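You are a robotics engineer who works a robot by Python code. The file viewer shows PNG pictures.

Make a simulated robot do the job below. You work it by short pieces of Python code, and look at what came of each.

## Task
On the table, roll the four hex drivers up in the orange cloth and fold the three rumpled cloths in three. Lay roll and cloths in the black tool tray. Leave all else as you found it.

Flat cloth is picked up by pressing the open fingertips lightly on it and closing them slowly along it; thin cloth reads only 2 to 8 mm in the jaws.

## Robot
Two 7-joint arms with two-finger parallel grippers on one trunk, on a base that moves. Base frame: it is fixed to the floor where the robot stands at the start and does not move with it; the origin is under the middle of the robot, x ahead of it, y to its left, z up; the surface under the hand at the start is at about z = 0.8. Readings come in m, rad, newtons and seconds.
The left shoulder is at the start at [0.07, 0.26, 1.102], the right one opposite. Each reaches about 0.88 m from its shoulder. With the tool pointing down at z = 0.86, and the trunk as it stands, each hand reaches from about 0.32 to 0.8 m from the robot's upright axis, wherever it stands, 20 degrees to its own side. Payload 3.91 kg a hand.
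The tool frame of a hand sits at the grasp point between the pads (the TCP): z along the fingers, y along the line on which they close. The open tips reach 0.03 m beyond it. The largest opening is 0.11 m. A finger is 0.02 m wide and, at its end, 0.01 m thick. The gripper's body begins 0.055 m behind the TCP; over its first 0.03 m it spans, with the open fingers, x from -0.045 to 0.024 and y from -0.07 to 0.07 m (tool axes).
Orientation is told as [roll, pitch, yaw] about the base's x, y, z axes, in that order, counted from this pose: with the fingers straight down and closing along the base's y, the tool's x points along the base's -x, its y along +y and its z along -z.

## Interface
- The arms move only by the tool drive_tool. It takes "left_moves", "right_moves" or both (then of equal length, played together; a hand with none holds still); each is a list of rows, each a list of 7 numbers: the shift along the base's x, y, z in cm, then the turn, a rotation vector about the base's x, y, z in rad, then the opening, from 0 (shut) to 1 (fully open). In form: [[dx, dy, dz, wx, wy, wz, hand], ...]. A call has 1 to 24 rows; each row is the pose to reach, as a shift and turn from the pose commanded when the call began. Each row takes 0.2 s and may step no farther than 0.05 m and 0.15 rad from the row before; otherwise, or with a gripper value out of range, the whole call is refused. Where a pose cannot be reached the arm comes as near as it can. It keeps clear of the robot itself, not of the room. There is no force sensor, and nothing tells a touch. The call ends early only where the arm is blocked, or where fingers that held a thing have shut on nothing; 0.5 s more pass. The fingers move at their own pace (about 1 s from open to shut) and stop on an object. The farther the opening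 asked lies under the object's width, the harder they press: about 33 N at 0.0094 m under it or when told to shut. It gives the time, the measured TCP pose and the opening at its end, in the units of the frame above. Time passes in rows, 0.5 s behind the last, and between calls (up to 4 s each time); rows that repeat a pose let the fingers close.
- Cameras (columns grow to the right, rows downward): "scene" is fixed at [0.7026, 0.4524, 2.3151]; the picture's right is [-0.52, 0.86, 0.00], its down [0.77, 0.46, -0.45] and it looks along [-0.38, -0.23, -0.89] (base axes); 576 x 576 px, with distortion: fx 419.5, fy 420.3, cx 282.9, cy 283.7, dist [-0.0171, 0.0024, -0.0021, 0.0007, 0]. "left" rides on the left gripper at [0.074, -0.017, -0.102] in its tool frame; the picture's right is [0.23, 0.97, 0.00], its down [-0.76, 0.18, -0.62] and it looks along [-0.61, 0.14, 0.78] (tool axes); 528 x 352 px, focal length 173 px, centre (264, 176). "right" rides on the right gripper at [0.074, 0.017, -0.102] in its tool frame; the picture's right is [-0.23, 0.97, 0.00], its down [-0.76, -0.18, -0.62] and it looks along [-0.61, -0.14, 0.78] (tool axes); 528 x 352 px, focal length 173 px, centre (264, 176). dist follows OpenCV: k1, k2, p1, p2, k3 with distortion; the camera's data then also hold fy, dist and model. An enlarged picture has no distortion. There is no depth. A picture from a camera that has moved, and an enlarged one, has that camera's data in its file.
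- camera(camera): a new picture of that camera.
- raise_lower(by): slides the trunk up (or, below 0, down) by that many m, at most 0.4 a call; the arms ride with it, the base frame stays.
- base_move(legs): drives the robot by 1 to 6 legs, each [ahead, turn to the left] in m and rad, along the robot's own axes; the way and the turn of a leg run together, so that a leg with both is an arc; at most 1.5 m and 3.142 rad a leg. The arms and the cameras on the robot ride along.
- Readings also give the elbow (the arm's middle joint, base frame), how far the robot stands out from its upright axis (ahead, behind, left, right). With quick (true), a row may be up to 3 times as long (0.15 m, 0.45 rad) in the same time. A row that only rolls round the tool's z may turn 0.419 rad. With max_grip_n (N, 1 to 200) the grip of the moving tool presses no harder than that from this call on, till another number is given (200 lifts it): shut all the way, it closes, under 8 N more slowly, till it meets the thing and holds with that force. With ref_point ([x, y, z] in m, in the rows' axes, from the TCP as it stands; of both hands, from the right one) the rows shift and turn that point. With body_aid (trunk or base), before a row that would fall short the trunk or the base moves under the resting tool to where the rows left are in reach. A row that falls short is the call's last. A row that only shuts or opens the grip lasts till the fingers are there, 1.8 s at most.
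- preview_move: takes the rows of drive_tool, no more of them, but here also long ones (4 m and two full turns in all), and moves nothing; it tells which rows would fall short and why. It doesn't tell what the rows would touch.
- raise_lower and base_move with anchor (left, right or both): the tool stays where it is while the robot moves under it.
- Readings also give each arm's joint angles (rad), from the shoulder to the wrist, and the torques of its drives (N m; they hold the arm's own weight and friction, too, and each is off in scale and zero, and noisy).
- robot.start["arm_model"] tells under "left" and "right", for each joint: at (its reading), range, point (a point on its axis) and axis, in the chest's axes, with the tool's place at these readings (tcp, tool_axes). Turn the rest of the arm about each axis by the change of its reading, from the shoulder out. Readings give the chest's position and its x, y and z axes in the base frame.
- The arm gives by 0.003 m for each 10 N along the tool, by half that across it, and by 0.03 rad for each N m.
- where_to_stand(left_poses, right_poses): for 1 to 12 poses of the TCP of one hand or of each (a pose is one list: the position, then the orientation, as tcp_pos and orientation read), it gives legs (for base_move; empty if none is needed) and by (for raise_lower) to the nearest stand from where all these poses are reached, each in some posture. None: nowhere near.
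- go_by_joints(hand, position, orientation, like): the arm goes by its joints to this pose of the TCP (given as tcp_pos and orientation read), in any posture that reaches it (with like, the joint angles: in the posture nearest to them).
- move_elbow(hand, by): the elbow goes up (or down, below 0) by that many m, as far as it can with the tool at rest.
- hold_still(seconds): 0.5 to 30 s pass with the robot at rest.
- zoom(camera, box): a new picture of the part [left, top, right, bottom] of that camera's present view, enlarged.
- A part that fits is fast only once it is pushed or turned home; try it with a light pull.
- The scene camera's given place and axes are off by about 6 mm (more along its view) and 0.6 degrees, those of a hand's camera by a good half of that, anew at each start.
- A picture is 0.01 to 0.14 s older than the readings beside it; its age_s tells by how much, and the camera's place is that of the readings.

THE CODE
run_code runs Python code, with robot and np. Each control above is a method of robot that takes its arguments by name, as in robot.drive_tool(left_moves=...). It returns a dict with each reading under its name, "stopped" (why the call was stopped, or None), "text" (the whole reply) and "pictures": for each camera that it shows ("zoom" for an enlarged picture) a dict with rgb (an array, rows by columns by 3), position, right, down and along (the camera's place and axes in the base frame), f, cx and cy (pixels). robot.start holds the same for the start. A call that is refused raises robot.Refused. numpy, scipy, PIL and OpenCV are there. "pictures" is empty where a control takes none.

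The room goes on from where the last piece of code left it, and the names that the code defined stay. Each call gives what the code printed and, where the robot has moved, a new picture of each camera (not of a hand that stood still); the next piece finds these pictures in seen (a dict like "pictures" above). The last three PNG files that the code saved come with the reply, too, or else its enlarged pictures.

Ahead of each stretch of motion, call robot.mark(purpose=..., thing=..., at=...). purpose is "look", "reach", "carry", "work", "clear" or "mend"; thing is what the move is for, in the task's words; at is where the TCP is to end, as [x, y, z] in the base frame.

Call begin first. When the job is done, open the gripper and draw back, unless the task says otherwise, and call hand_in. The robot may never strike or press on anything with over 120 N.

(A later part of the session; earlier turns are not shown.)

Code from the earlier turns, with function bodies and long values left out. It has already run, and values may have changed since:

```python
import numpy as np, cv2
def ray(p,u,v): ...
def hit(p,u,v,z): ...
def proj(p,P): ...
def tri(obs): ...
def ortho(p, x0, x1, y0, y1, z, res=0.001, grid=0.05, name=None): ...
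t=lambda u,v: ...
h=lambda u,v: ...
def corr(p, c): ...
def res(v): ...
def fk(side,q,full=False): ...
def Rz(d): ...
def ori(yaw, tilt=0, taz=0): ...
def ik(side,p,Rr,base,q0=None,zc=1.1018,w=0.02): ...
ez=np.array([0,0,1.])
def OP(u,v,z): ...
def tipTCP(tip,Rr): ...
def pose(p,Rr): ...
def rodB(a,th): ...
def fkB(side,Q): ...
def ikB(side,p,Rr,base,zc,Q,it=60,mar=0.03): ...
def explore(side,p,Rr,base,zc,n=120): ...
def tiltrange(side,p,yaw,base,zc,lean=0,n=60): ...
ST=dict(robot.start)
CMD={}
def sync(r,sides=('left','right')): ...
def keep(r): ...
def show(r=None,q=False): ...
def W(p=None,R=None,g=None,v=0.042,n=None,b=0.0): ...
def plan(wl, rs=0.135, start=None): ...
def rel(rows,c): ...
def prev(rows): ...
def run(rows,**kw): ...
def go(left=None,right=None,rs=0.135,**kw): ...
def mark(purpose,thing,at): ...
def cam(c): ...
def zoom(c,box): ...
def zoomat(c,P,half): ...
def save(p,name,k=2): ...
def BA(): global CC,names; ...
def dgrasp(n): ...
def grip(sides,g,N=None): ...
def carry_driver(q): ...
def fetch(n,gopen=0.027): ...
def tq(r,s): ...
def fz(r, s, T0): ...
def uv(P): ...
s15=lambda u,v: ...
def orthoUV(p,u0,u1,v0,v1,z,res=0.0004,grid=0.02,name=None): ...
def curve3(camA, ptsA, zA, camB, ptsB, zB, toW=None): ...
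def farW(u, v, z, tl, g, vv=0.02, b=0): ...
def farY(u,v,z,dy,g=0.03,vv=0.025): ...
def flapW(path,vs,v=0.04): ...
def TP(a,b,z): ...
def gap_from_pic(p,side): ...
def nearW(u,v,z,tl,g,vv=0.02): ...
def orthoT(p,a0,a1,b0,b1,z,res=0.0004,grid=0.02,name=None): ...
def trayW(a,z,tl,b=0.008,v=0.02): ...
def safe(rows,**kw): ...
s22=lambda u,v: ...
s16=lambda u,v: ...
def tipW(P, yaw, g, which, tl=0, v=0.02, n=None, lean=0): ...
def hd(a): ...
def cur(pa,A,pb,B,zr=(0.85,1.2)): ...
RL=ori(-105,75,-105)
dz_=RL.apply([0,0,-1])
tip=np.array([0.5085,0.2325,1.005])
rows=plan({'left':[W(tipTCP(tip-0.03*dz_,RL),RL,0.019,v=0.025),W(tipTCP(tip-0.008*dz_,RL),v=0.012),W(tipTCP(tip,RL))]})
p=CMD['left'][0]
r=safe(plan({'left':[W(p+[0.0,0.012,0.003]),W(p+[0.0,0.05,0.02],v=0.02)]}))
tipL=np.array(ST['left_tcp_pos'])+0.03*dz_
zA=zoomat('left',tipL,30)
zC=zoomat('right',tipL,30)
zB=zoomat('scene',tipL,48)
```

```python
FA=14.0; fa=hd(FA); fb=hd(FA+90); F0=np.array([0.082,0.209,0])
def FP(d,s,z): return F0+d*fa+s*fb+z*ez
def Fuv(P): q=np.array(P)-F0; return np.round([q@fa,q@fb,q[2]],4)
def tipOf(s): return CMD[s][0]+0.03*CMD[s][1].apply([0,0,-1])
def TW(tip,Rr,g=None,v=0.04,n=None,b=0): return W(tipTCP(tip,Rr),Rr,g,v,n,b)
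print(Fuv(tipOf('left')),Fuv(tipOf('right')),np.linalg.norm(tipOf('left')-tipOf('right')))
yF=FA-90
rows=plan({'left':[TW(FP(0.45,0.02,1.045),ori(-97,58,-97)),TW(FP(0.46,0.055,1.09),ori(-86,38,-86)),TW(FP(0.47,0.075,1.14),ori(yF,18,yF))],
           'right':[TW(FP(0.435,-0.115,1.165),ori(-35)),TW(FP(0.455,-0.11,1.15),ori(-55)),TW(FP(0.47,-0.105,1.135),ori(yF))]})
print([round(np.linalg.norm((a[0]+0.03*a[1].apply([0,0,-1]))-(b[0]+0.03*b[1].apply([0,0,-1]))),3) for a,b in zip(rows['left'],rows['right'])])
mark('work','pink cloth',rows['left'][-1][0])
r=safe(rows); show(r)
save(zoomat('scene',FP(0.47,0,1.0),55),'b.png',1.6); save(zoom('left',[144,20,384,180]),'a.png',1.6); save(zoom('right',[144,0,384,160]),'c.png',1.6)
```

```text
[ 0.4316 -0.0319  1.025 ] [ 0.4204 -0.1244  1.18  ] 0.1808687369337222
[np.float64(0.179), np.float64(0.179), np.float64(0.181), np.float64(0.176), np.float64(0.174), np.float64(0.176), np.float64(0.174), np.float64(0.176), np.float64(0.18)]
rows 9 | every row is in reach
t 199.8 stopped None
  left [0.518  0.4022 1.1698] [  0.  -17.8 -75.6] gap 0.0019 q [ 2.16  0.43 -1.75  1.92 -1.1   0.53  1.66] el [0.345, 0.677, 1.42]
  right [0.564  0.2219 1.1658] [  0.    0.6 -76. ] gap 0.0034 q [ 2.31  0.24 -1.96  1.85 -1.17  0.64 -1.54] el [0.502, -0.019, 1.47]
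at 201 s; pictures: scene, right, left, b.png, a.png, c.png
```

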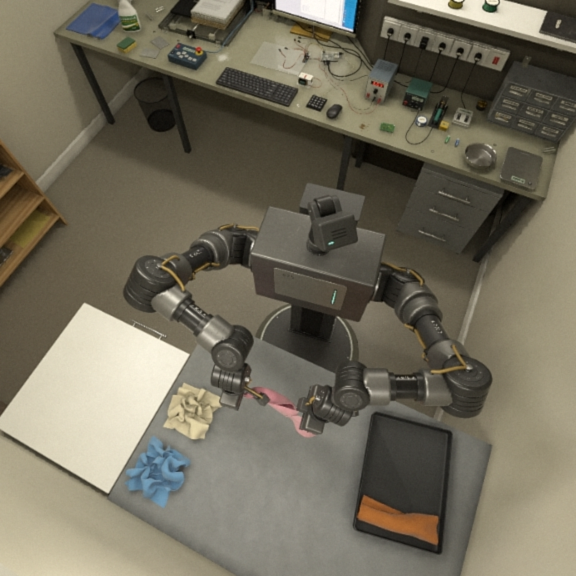

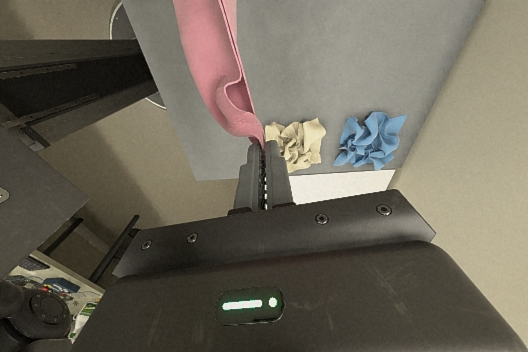

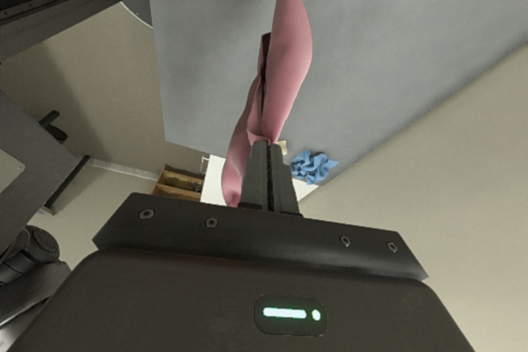

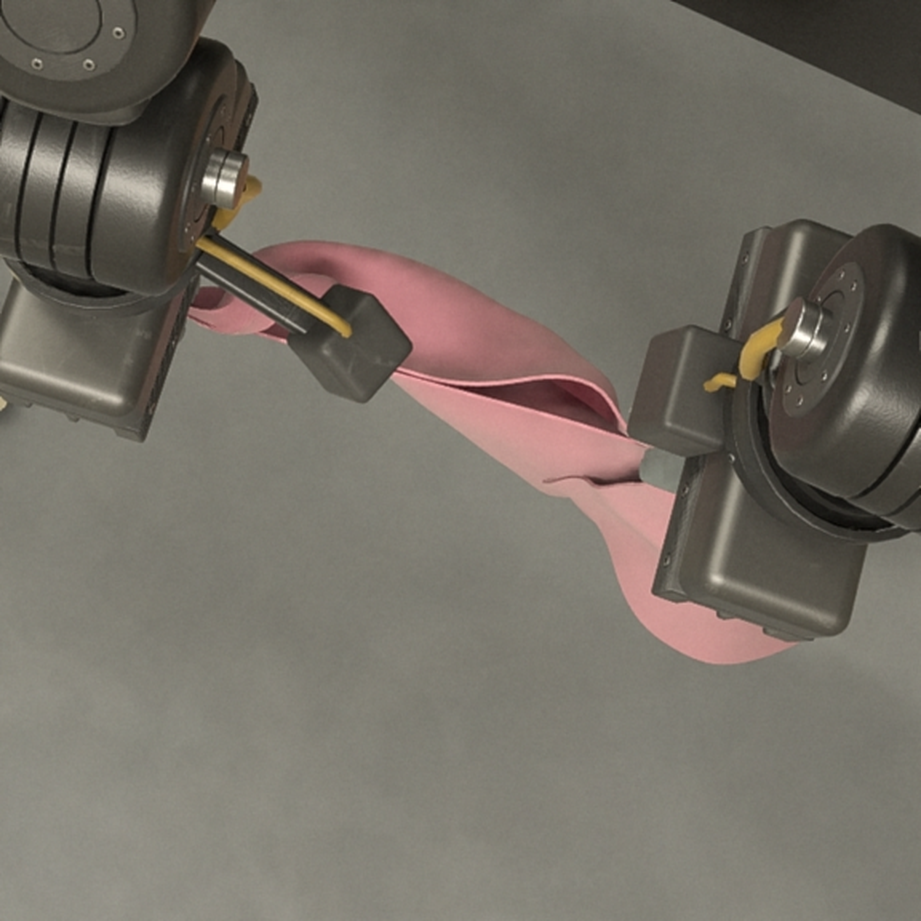

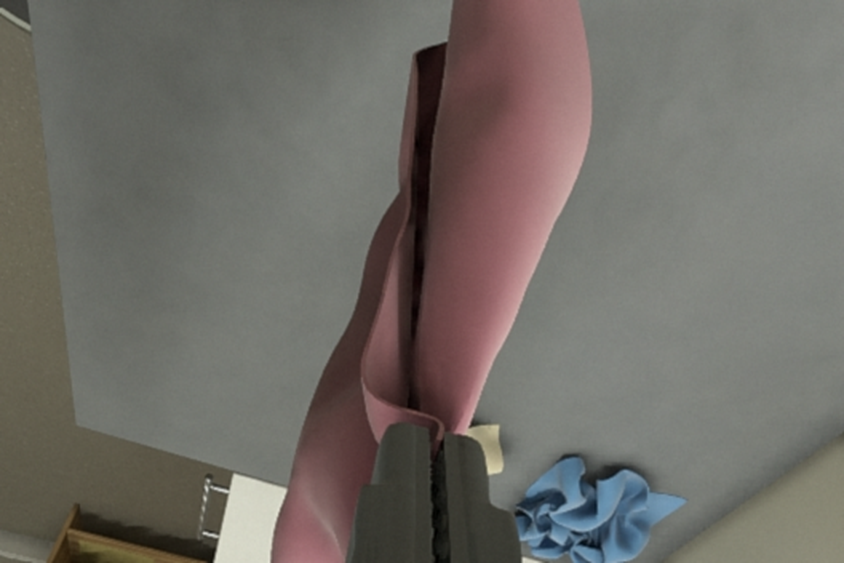

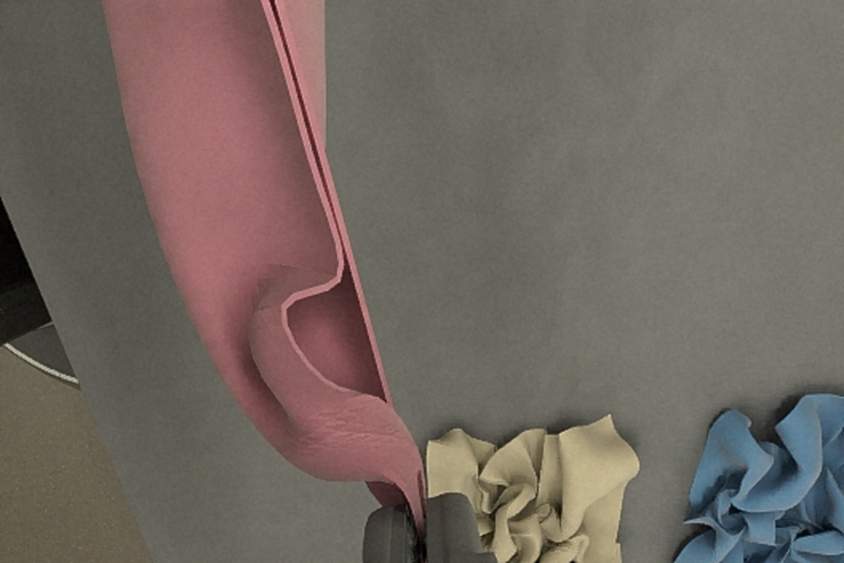

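```python
T0={s:tq(r,s) for s in ('left','right')}
mark('mend','pink cloth',CMD['left'][0]+0.012*fb)
r=go(left=[W(CMD['left'][0]+0.012*fb,n=3)]); show(r); print(CMD['left'][0],[fz(r,s,T0) for s in ('left','right')])
save(zoomat('scene',FP(0.47,0,1.0),55),'b.png',1.6); save(zoom('left',[144,20,384,180]),'a.png',1.6); save(zoom('right',[144,0,384,160]),'c.png',1.6)
```

```text
t 201.8 stopped None
  left [0.5163 0.4127 1.169 ] [  0.  -18.2 -75.7] gap 0.0019 q [ 2.16  0.46 -1.75  1.93 -1.1   0.53  1.65] el [0.34, 0.686, 1.417]
  right [0.564  0.2255 1.1661] [  0.    1.1 -75.9] gap 0.0034 q [ 2.31  0.24 -1.95  1.85 -1.17  0.64 -1.54] el [0.502, -0.02, 1.469]
[0.5147 0.4161 1.1685] [array([ 2.2, -5.9,  0.3]), array([-2.4,  6.4,  2.4])]
at 203 s; pictures: scene, left, b.png, a.png, c.png
```

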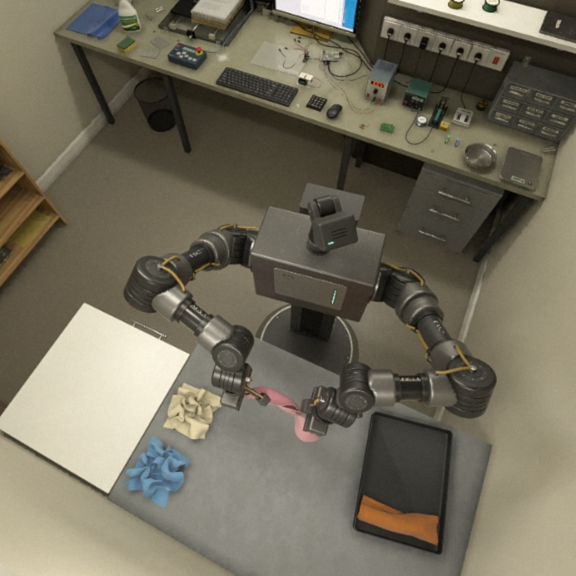

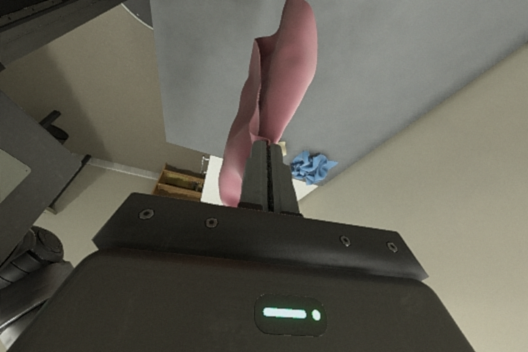

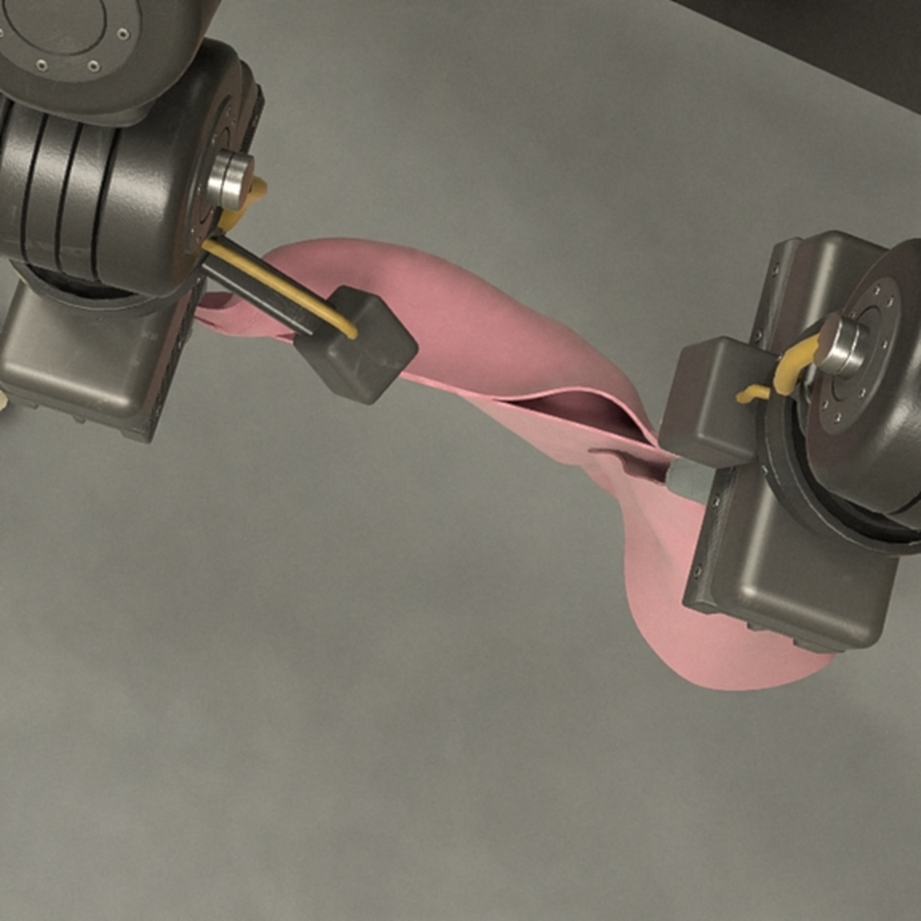

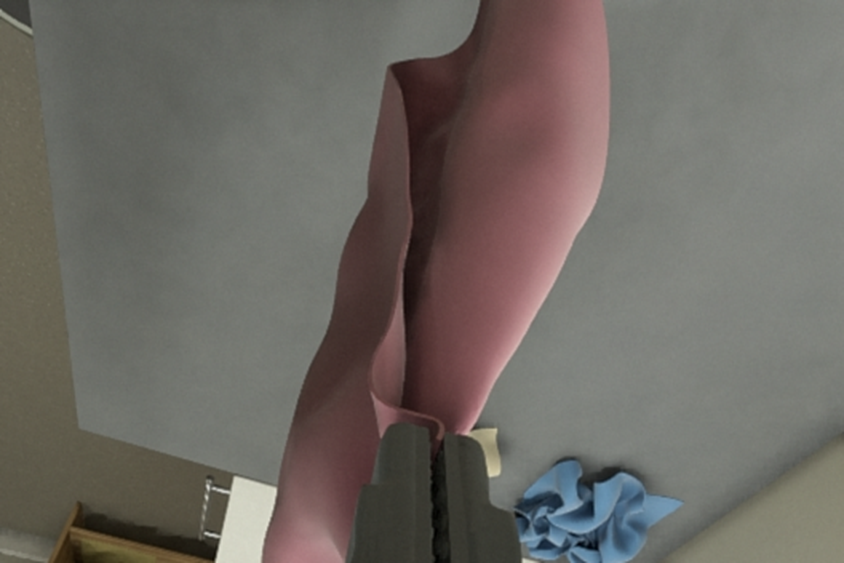

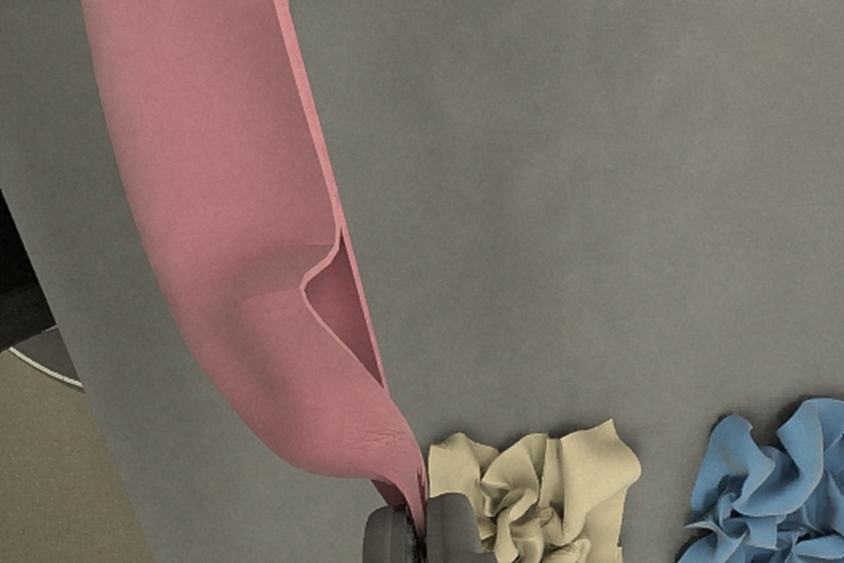

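```python
r=go(left=[W(n=2)],max_grip_n=3); show(r); print(CMD['left'][0],[fz(r,s,T0) for s in ('left','right')])
save(zoomat('scene',FP(0.47,0,1.0),55),'b.png',1.6); save(zoom('left',[144,20,384,180]),'a.png',1.6); save(zoom('right',[144,0,384,160]),'c.png',1.6)
```

```text
t 203.8 stopped None
  left [0.5155 0.4163 1.1692] [  0.1 -18.1 -76.1] gap 0.0022 q [ 2.16  0.46 -1.75  1.93 -1.1   0.53  1.63] el [0.338, 0.688, 1.417]
  right [0.5643 0.2227 1.1652] [ -0.2  -0.1 -76. ] gap 0.0034 q [ 2.31  0.23 -1.96  1.84 -1.18  0.64 -1.55] el [0.501, -0.017, 1.471]
[0.5147 0.4161 1.1685] [array([-0.9,  2.9,  1.1]), array([-0.6, -3.3, -0.6])]
at 207 s; pictures: scene, right, left, b.png, a.png, c.png
```

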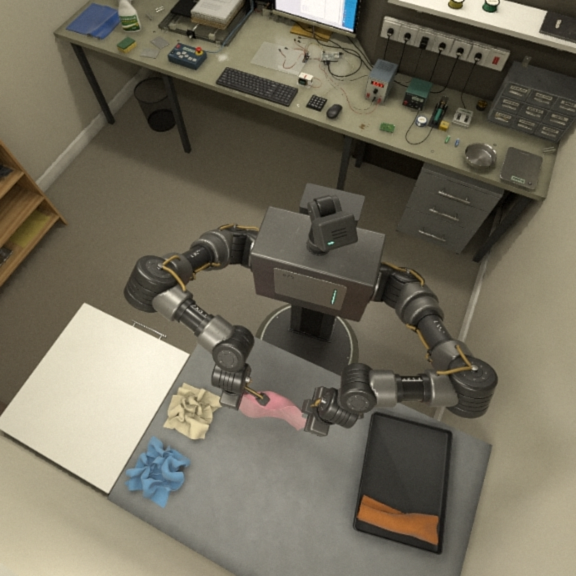

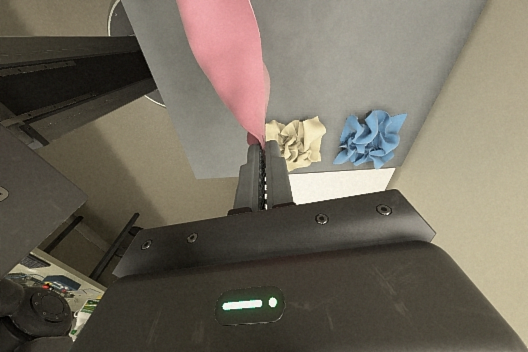

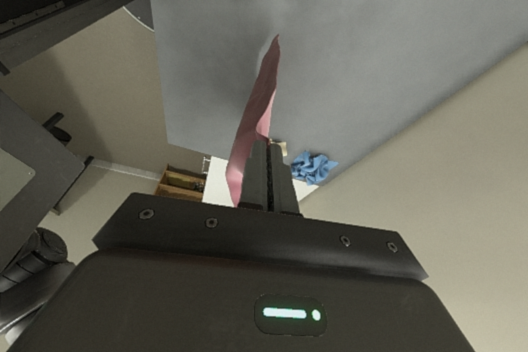

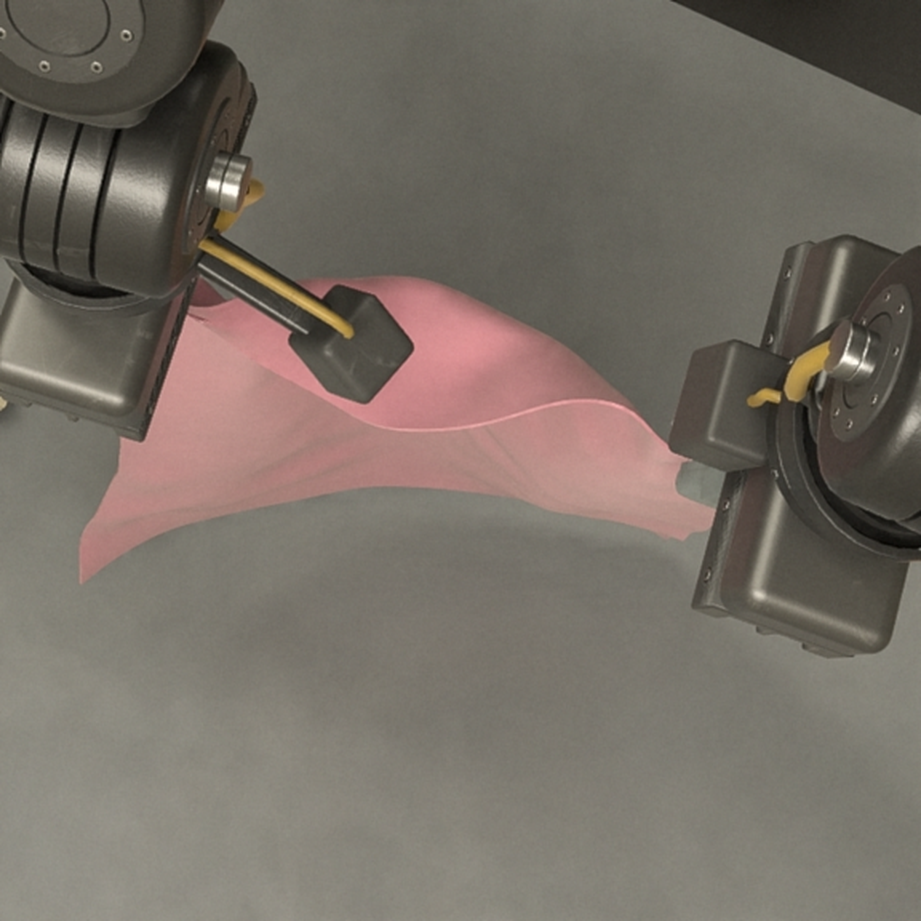

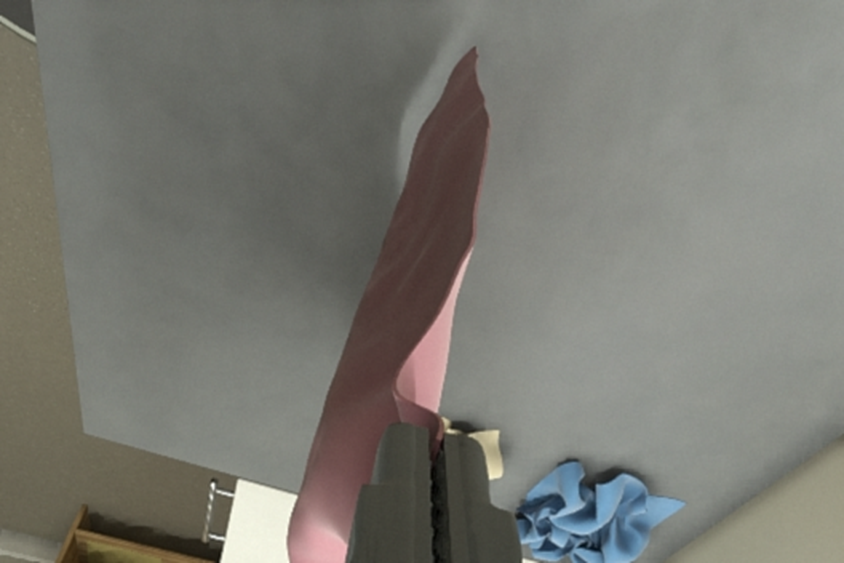

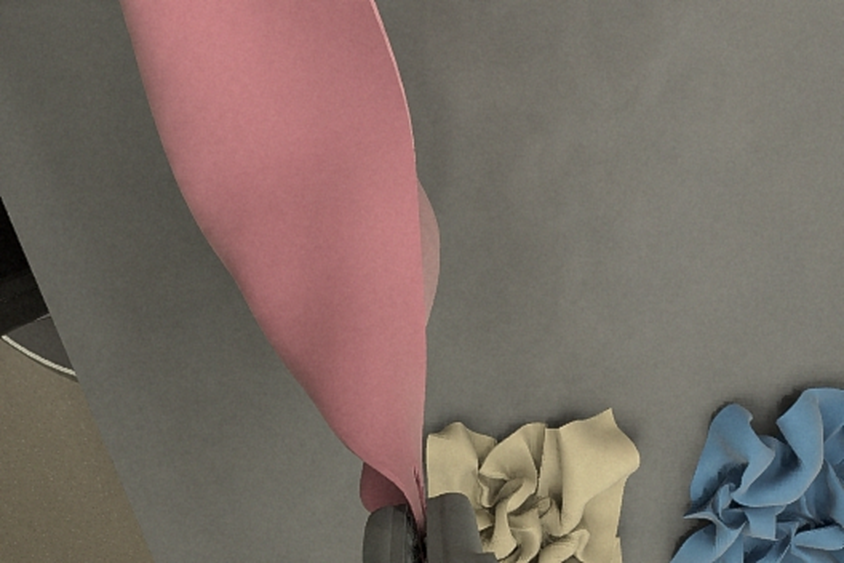

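```python
zB=zoomat('scene',FP(0.47,0,1.0),55); zA=zoom('left',[144,20,384,180]); zC=zoom('right',[144,0,384,160])
print('tips',Fuv(tipOf('left')),Fuv(tipOf('right')))
o,d=ray(zB,*s16(80,583))
for z in (0.82,0.84,0.86,0.88): print('BR',Fuv(o+d*(z-o[2])/d[2]))
o,d=ray(zA,*s16(476,47))
for z in (0.82,0.84,0.86,0.88): print('BL',Fuv(o+d*(z-o[2])/d[2]))
for a in [(690,538),(620,522),(520,498),(400,487),(280,503),(160,535)]: print('bottom',Fuv(hit(zB,*s16(*a),0.85)))
def cur2(pa,A,pb,B,k,t0=0.05,t1=0.45):
    f=lambda u,v:((u+.5)/k-.5,(v+.5)/k-.5)
    B=np.array([f(*b) for b in B]); B=np.concatenate([np.linspace(B[i],B[i+1],40) for i in range(len(B)-1)]); out=[]
    for a in A:
        o,d=ray(pa,*f(*a)); ts=np.arange(t0,t1,0.0005); X=o+ts[:,None]*d; u_,_=proj(pb,X)
        D=np.linalg.norm(u_[:,None]-B[None],axis=2).min(1); i=D.argmin(); out.append((Fuv(X[i]),round(D[i],1)))
    return out
for x in cur2(zC,[(372,2),(397,70),(412,150),(420,250),(426,350),(423,440)],zB,[(640,415),(590,401),(520,415),(430,430),(370,423),(300,385),(240,345),(190,315)],1.6): print('top',x)
```

```text
tips [0.47  0.087 1.14 ] [ 0.47  -0.105  1.135]
BR [ 0.5338 -0.1473  0.82  ]
BR [ 0.5355 -0.1442  0.84  ]
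BR [ 0.5372 -0.1411  0.86  ]
BR [ 0.5389 -0.138   0.88  ]
BL [0.4803 0.0738 0.82  ]
BL [0.479  0.0796 0.84  ]
BL [0.4777 0.0855 0.86  ]
BL [0.4764 0.0913 0.88  ]
bottom [0.4507 0.0866 0.85  ]
bottom [0.4527 0.058  0.85  ]
bottom [0.4552 0.0167 0.85  ]
bottom [ 0.4648 -0.031   0.85  ]
bottom [ 0.4845 -0.0756  0.85  ]
bottom [ 0.5099 -0.118   0.85  ]
top (array([ 0.4839, -0.0105,  1.1323]), np.float64(0.2))
top (array([ 0.4858, -0.0193,  1.1344]), np.float64(0.2))
top (array([ 0.4858, -0.0299,  1.1377]), np.float64(0.5))
top (array([ 0.4839, -0.0438,  1.1437]), np.float64(0.4))
top (array([ 0.4819, -0.0571,  1.1565]), np.float64(0.4))
top (array([ 0.4778, -0.0727,  1.1571]), np.float64(0.1))
at 209 s; pictures: 466_zoom.png, 467_zoom.png, 468_zoom.png
```

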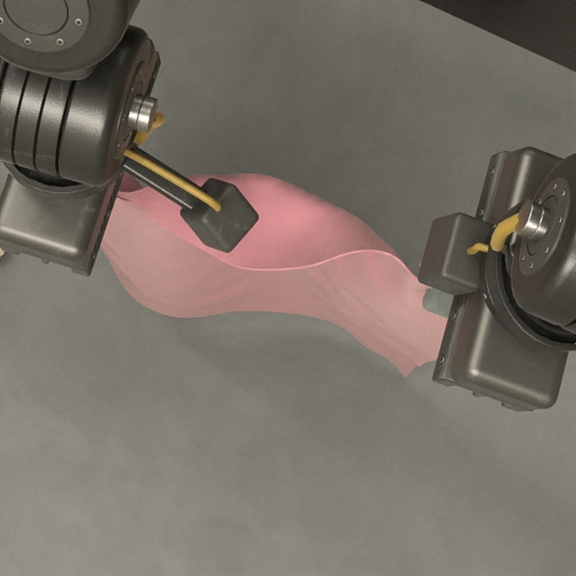

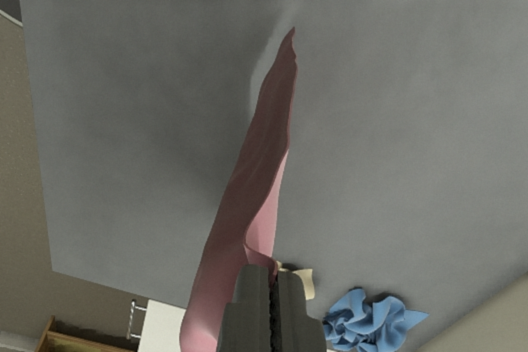

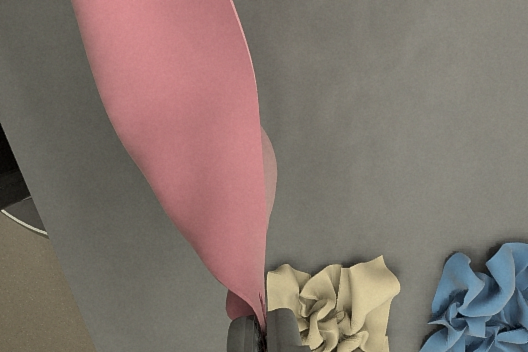

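```python
T0={s:tq(r,s) for s in ('left','right')}
mark('work','pink cloth',FP(0.49,0.1,1.165))
r=go(left=[W(n=1),TW(FP(0.49,0.097,1.135),ori(yF,8,yF),n=3)],right=[W(n=1),TW(FP(0.49,-0.113,1.13),ori(yF),n=3)],max_grip_n=20); show(r); print(CMD['left'][0],CMD['right'][0],[fz(r,s,T0) for s in ('left','right')])
```

```text
t 210.7 stopped None
  left [0.534  0.4252 1.1655] [ -0.2  -8.2 -76. ] gap 0.0019 q [ 2.21  0.33 -1.84  1.8  -1.22  0.59  1.53] el [0.355, 0.643, 1.437]
  right [0.5867 0.2188 1.16  ] [ -0.2   0.  -75.9] gap 0.0034 q [ 2.3   0.23 -2.    1.78 -1.18  0.64 -1.63] el [0.506, -0.015, 1.465]
[0.533  0.4257 1.1647] [0.5848 0.2179 1.16  ] [array([ 1.8, -2.5, -2.2]), array([ 1.5, -0.1, -0.3])]
at 211 s; pictures: scene, right, left
```

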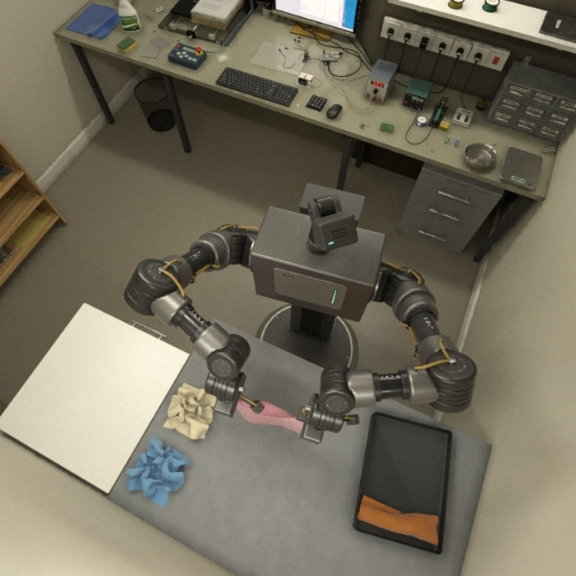

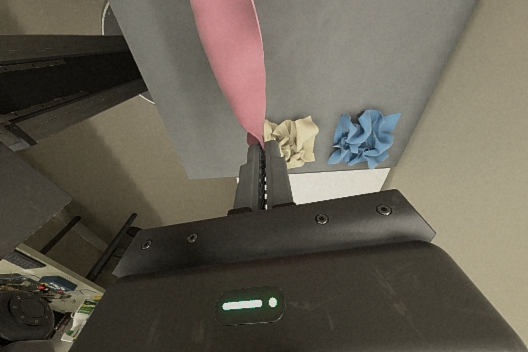

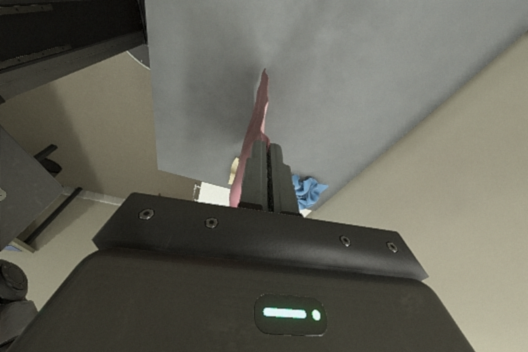

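```python
zB=zoomat('scene',FP(0.49,0,1.0),55); zA=zoom('left',[144,20,384,180]); zC=zoom('right',[144,0,384,160])
save(zB,'b.png',1.6); save(zA,'a.png',1.6); save(zC,'c.png',1.6)
```

```text
at 213 s; pictures: b.png, a.png, c.png
```

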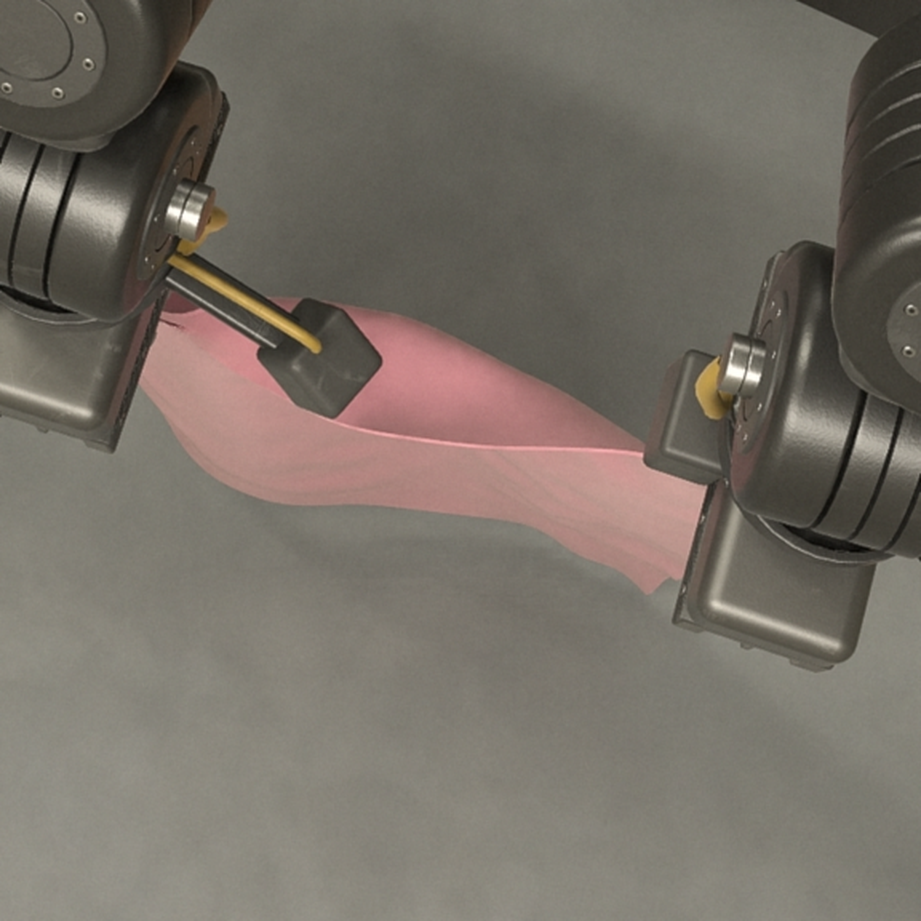

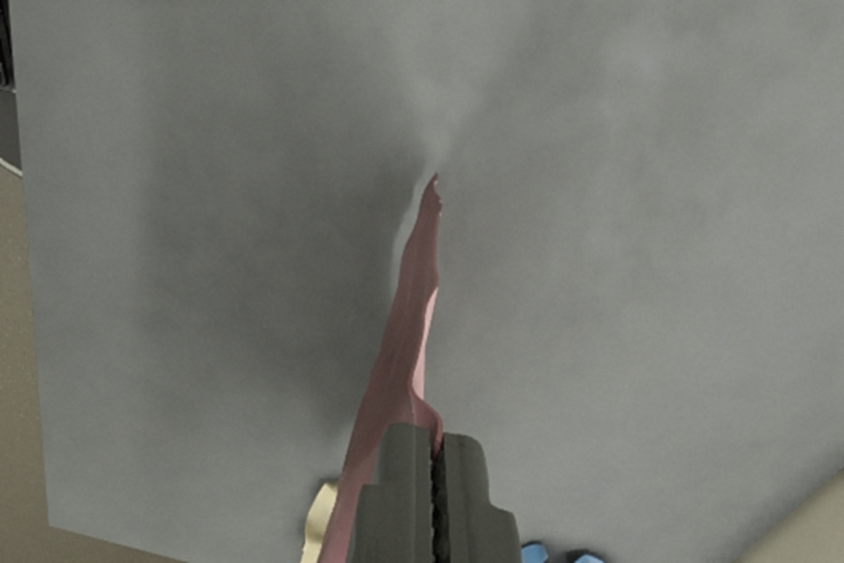

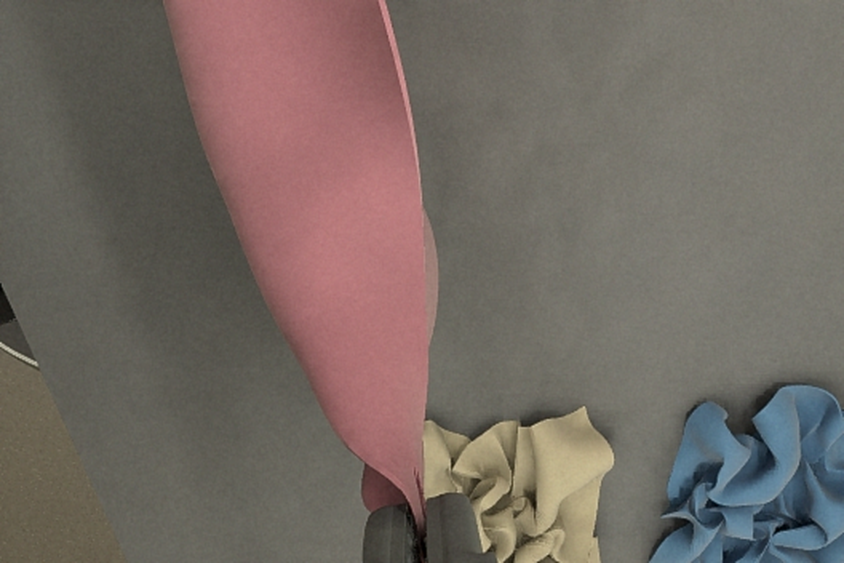

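```python
p=cam('scene'); save(p,'s.png',2)
print(CMD)
```

```text
{'left': [array([0.533 , 0.4257, 1.1647]), Rotation.from_matrix(array([[ 0.2396,  0.9703, -0.0337],
                            [-0.9609,  0.2419,  0.135 ],
                            [ 0.1392, -0.    ,  0.9903]])), 0.0], 'right': [array([0.5848, 0.2179, 1.16  ]), Rotation.from_matrix(array([[ 0.2419,  0.9703,  0.    ],
                            [-0.9703,  0.2419, -0.    ],
                            [-0.    ,  0.    ,  1.    ]])), 0.0]}
at 213 s; pictures: s.png
```

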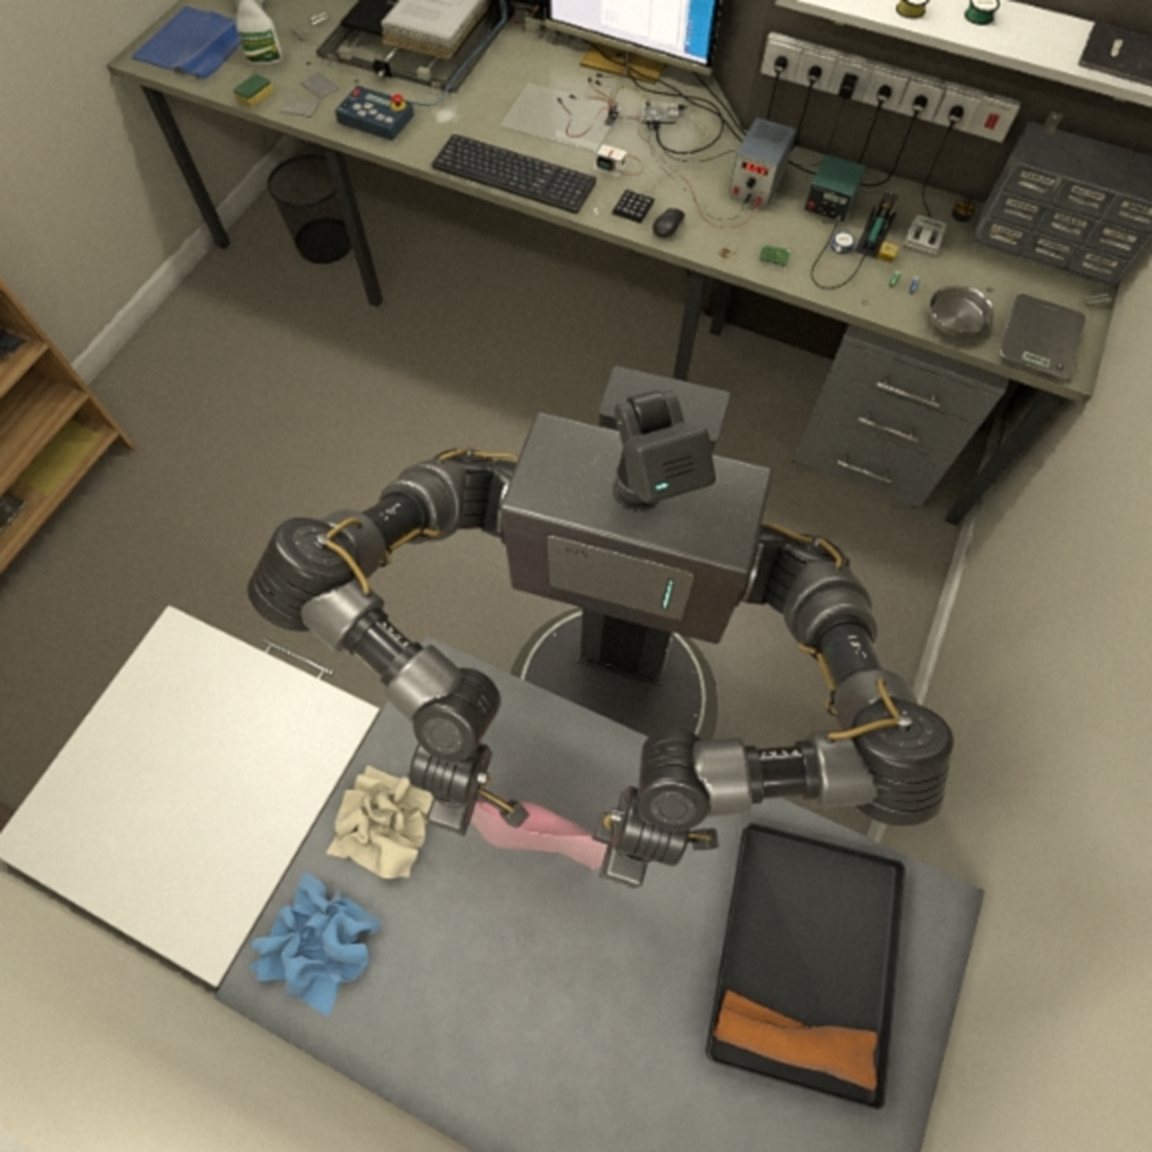

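```python
pl=cam('left'); pr=cam('right'); save(pl,'l.png',2); save(pr,'r.png',2)
z=zoomat('scene',FP(0.49,0,0.95),70); save(z,'z.png',1.5)
print(F0, fa, fb)
```

```text
[0.082 0.209 0.   ] [0.9703 0.2419 0.    ] [-0.2419  0.9703  0.    ]
at 213 s; pictures: l.png, r.png, z.png
```

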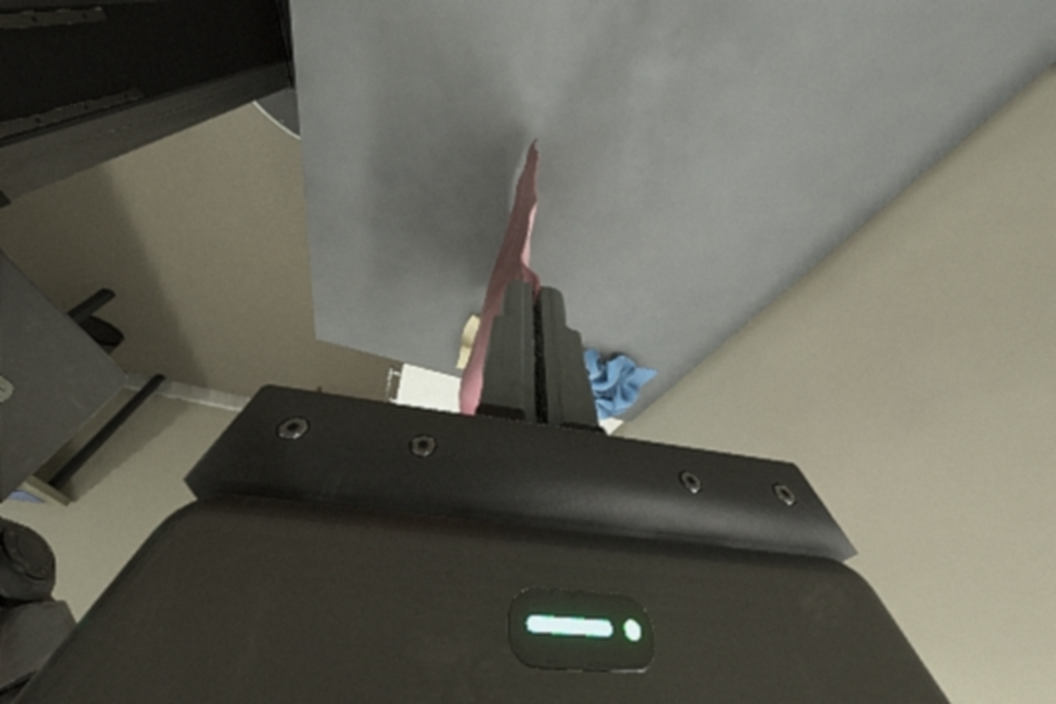

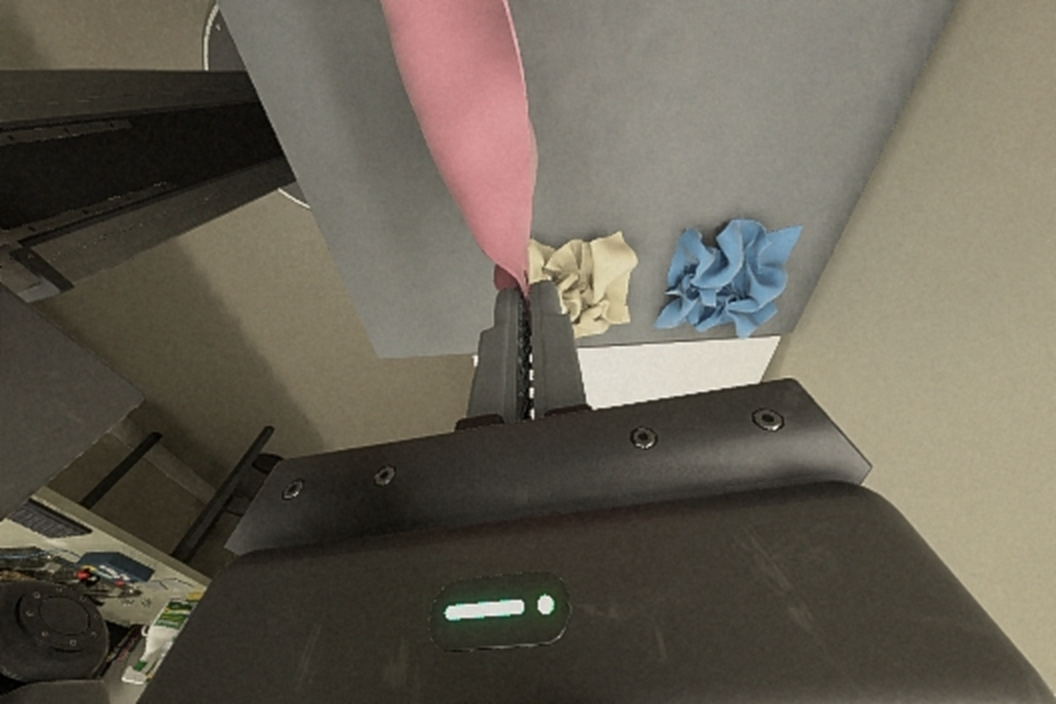

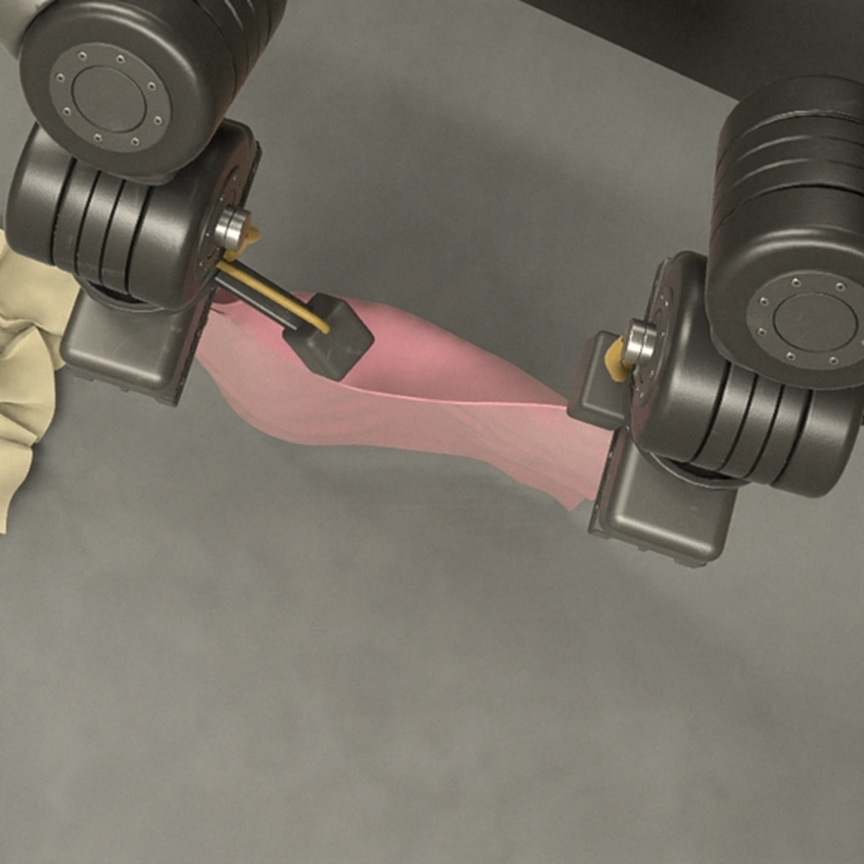

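```python
print({k:v for k,v in ST.items() if k not in('pictures','text')})
print(Fuv(tipOf('left')),Fuv(tipOf('right')))
```

```text
{'stopped': None, 'time_s': 210.7, 'left_tcp_pos': [0.534, 0.4252, 1.1655], 'left_orientation': [-0.003, -0.143, -1.326], 'left_finger_gap': 0.0019, 'left_joint angles': [2.206, 0.333, -1.84, 1.798, -1.218, 0.586, 1.531], 'left_joint torques': [18.98, 0.62, 7.12, -3.44, 0.32, -0.22, -0.09], 'left_elbow': [0.355, 0.643, 1.437], 'right_tcp_pos': [0.5867, 0.2188, 1.16], 'right_orientation': [-0.004, 0.0, -1.325], 'right_finger_gap': 0.0034, 'right_joint angles': [2.297, 0.23, -2.004, 1.778, -1.182, 0.642, -1.627], 'right_joint torques': [17.28, 1.5, 6.22, -3.09, 0.08, 0.05, 0.16], 'right_elbow': [0.506, -0.015, 1.465], 'trunk travel left (down, up)': [-0.735, 0.205], 'robot x, y, heading': [0.082, 0.209, 0.241], 'stands out': [0.55, 0.28, 0.42, 0.39], 'chest position': [0.0811, 0.2086, 1.2253], 'chest axes': [[0.9706, 0.2408, -0.0002], [-0.2408, 0.9706, 0.0003], [0.0003, -0.0002, 1.0]], 'arm_model': {'left': {'at': [-0.17052, 2.27259, 0.26442, 2.0539, -1.23761, 0.61715, 2.31867], 'range': [[-1.15192, 2.96706], [-0.40143, 2.56563], [-2.56563, 2.56563], [0.03491, 2.51327], [-1.46608, 1.46608], [-2.00713, 2.00713], [-3.00197, 3.00197]], 'point': [[0.0699, 0.1875, 0.0001], [0.0699, 0.2599, 0.0001], [0.0823, 0.3466, 0.0724], [0.1419, 0.5436, 0.242], [0.3497, 0.4451, 0.1981], [0.3803, 0.478, 0.1349], [0.3803, 0.478, 0.0799]], 'axis': [[0.0, -1.0, -0.0002], [0.9855, 0.0, -0.1696], [-0.1095, -0.7635, -0.6365], [0.1325, 0.6234, -0.7706], [-0.5545, -0.5978, -0.5789], [-0.733, 0.6802, -0.0002], [-0.0003, -0.0001, 1.0]], 'slides': [False, False, False, False, False, False, False], 'tcp': [0.3803, 0.478, -0.0551], 'tool_axes': [[-1.0, 0.0002, -0.0003], [0.0002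, 1.0, 0.0001], [0.0003, 0.0001, -1.0]]}, 'right': {'at': [2.30541, -0.08762, -1.50954, 1.98112, -1.21126, 0.65153, -2.49565], 'range': [[-1.15192, 2.96706], [-0.40143, 2.56563], [-2.56563, 2.56563], [0.03491, 2.51327], [-1.46608, 1.46608], [-2.00713, 2.00713], [-3.00197, 3.00197]], 'point': [[0.0699, -0.1881, 0.0], [0.0699, -0.2604, 0.0], [0.1538, -0.2505, 0.0758], [0.3463, -0.1965, 0.2523], [0.2751, 0.0218, 0.2066], [0.3126, 0.0501, 0.145], [0.3126, 0.0502, 0.09]], 'axis': [[0.0, -1.0, -0.0002], [0.6704, 0.0002, -0.742], [0.7392, 0.0874, 0.6678], [-0.6651, -0.0612, 0.7442], [0.6356, 0.4768, 0.6072], [-0.601, 0.7993, 0.0014], [-0.0001, 0.0017, -1.0]], 'slides': [False, False, False, False, False, False, False], 'tcp': [0.3126, 0.0505, -0.045], 'tool_axes': [[-1.0, 0.0012, 0.0001], [0.0012, 1.0, 0.0017], [-0.0001, 0.0017, -1.0]]}}, "left joints allow a turn about the tool's z of": [4.712, -1.396], "right joints allow a turn about the tool's z of": [4.538, -1.571], 'stopped in row 4 (left hand)': 'the held thing left the tool; the commanded pose is now the measured one', 'left hand out of reach, approached as far as the arm can': 'row 5 (row 5: joint 3 at its end (1 is at the shoulder); short by 0.017 m and 0.017 rad)'}
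[0.49  0.097 1.135] [ 0.49  -0.113  1.13 ]
at 213 s; pictures: none, as the robot has not moved
```

```python
RL=ori(yF,8,yF); RR=ori(yF)
def both(d,z,sl,sr,Rl,Rr,g=None,v=0.03,n=None,b=0,dz=0,dd=0):
    return TW(FP(d,sl,z),Rl,g,v,n,b),TW(FP(d+dd,sr,z+dz),Rr,g,v,n,b)
def two(lst): return {'left':[a for a,b in lst],'right':[b for a,b in lst]}
lst=[both(0.60,1.125,0.100,-0.116,RL,RR,v=0.03,dz=-0.005),
     both(0.598,1.108,0.100,-0.116,RL,RR,v=0.012,dz=-0.005),
     both(0.57,1.08,0.100,-0.116,RL,RR,v=0.02,dz=-0.005),
     both(0.39,0.912,0.100,-0.116,RL,RR,v=0.028,dz=-0.005)]
rows=plan(two(lst))
mark('work','pink cloth',lst[-1][0]['p'])
r=safe(rows); print(r['left_finger_gap'],r['right_finger_gap'])
pl=cam('left'); pr=cam('right'); save(pl,'l.png',2); save(pr,'r.png',2)
z=zoomat('scene',FP(0.49,0,0.82),70); save(z,'z.png',1.5)
```

```text
rows 17 | every row is in reach
0.0019 0.0034
at 217 s; pictures: scene, right, left, l.png, r.png, z.png
```

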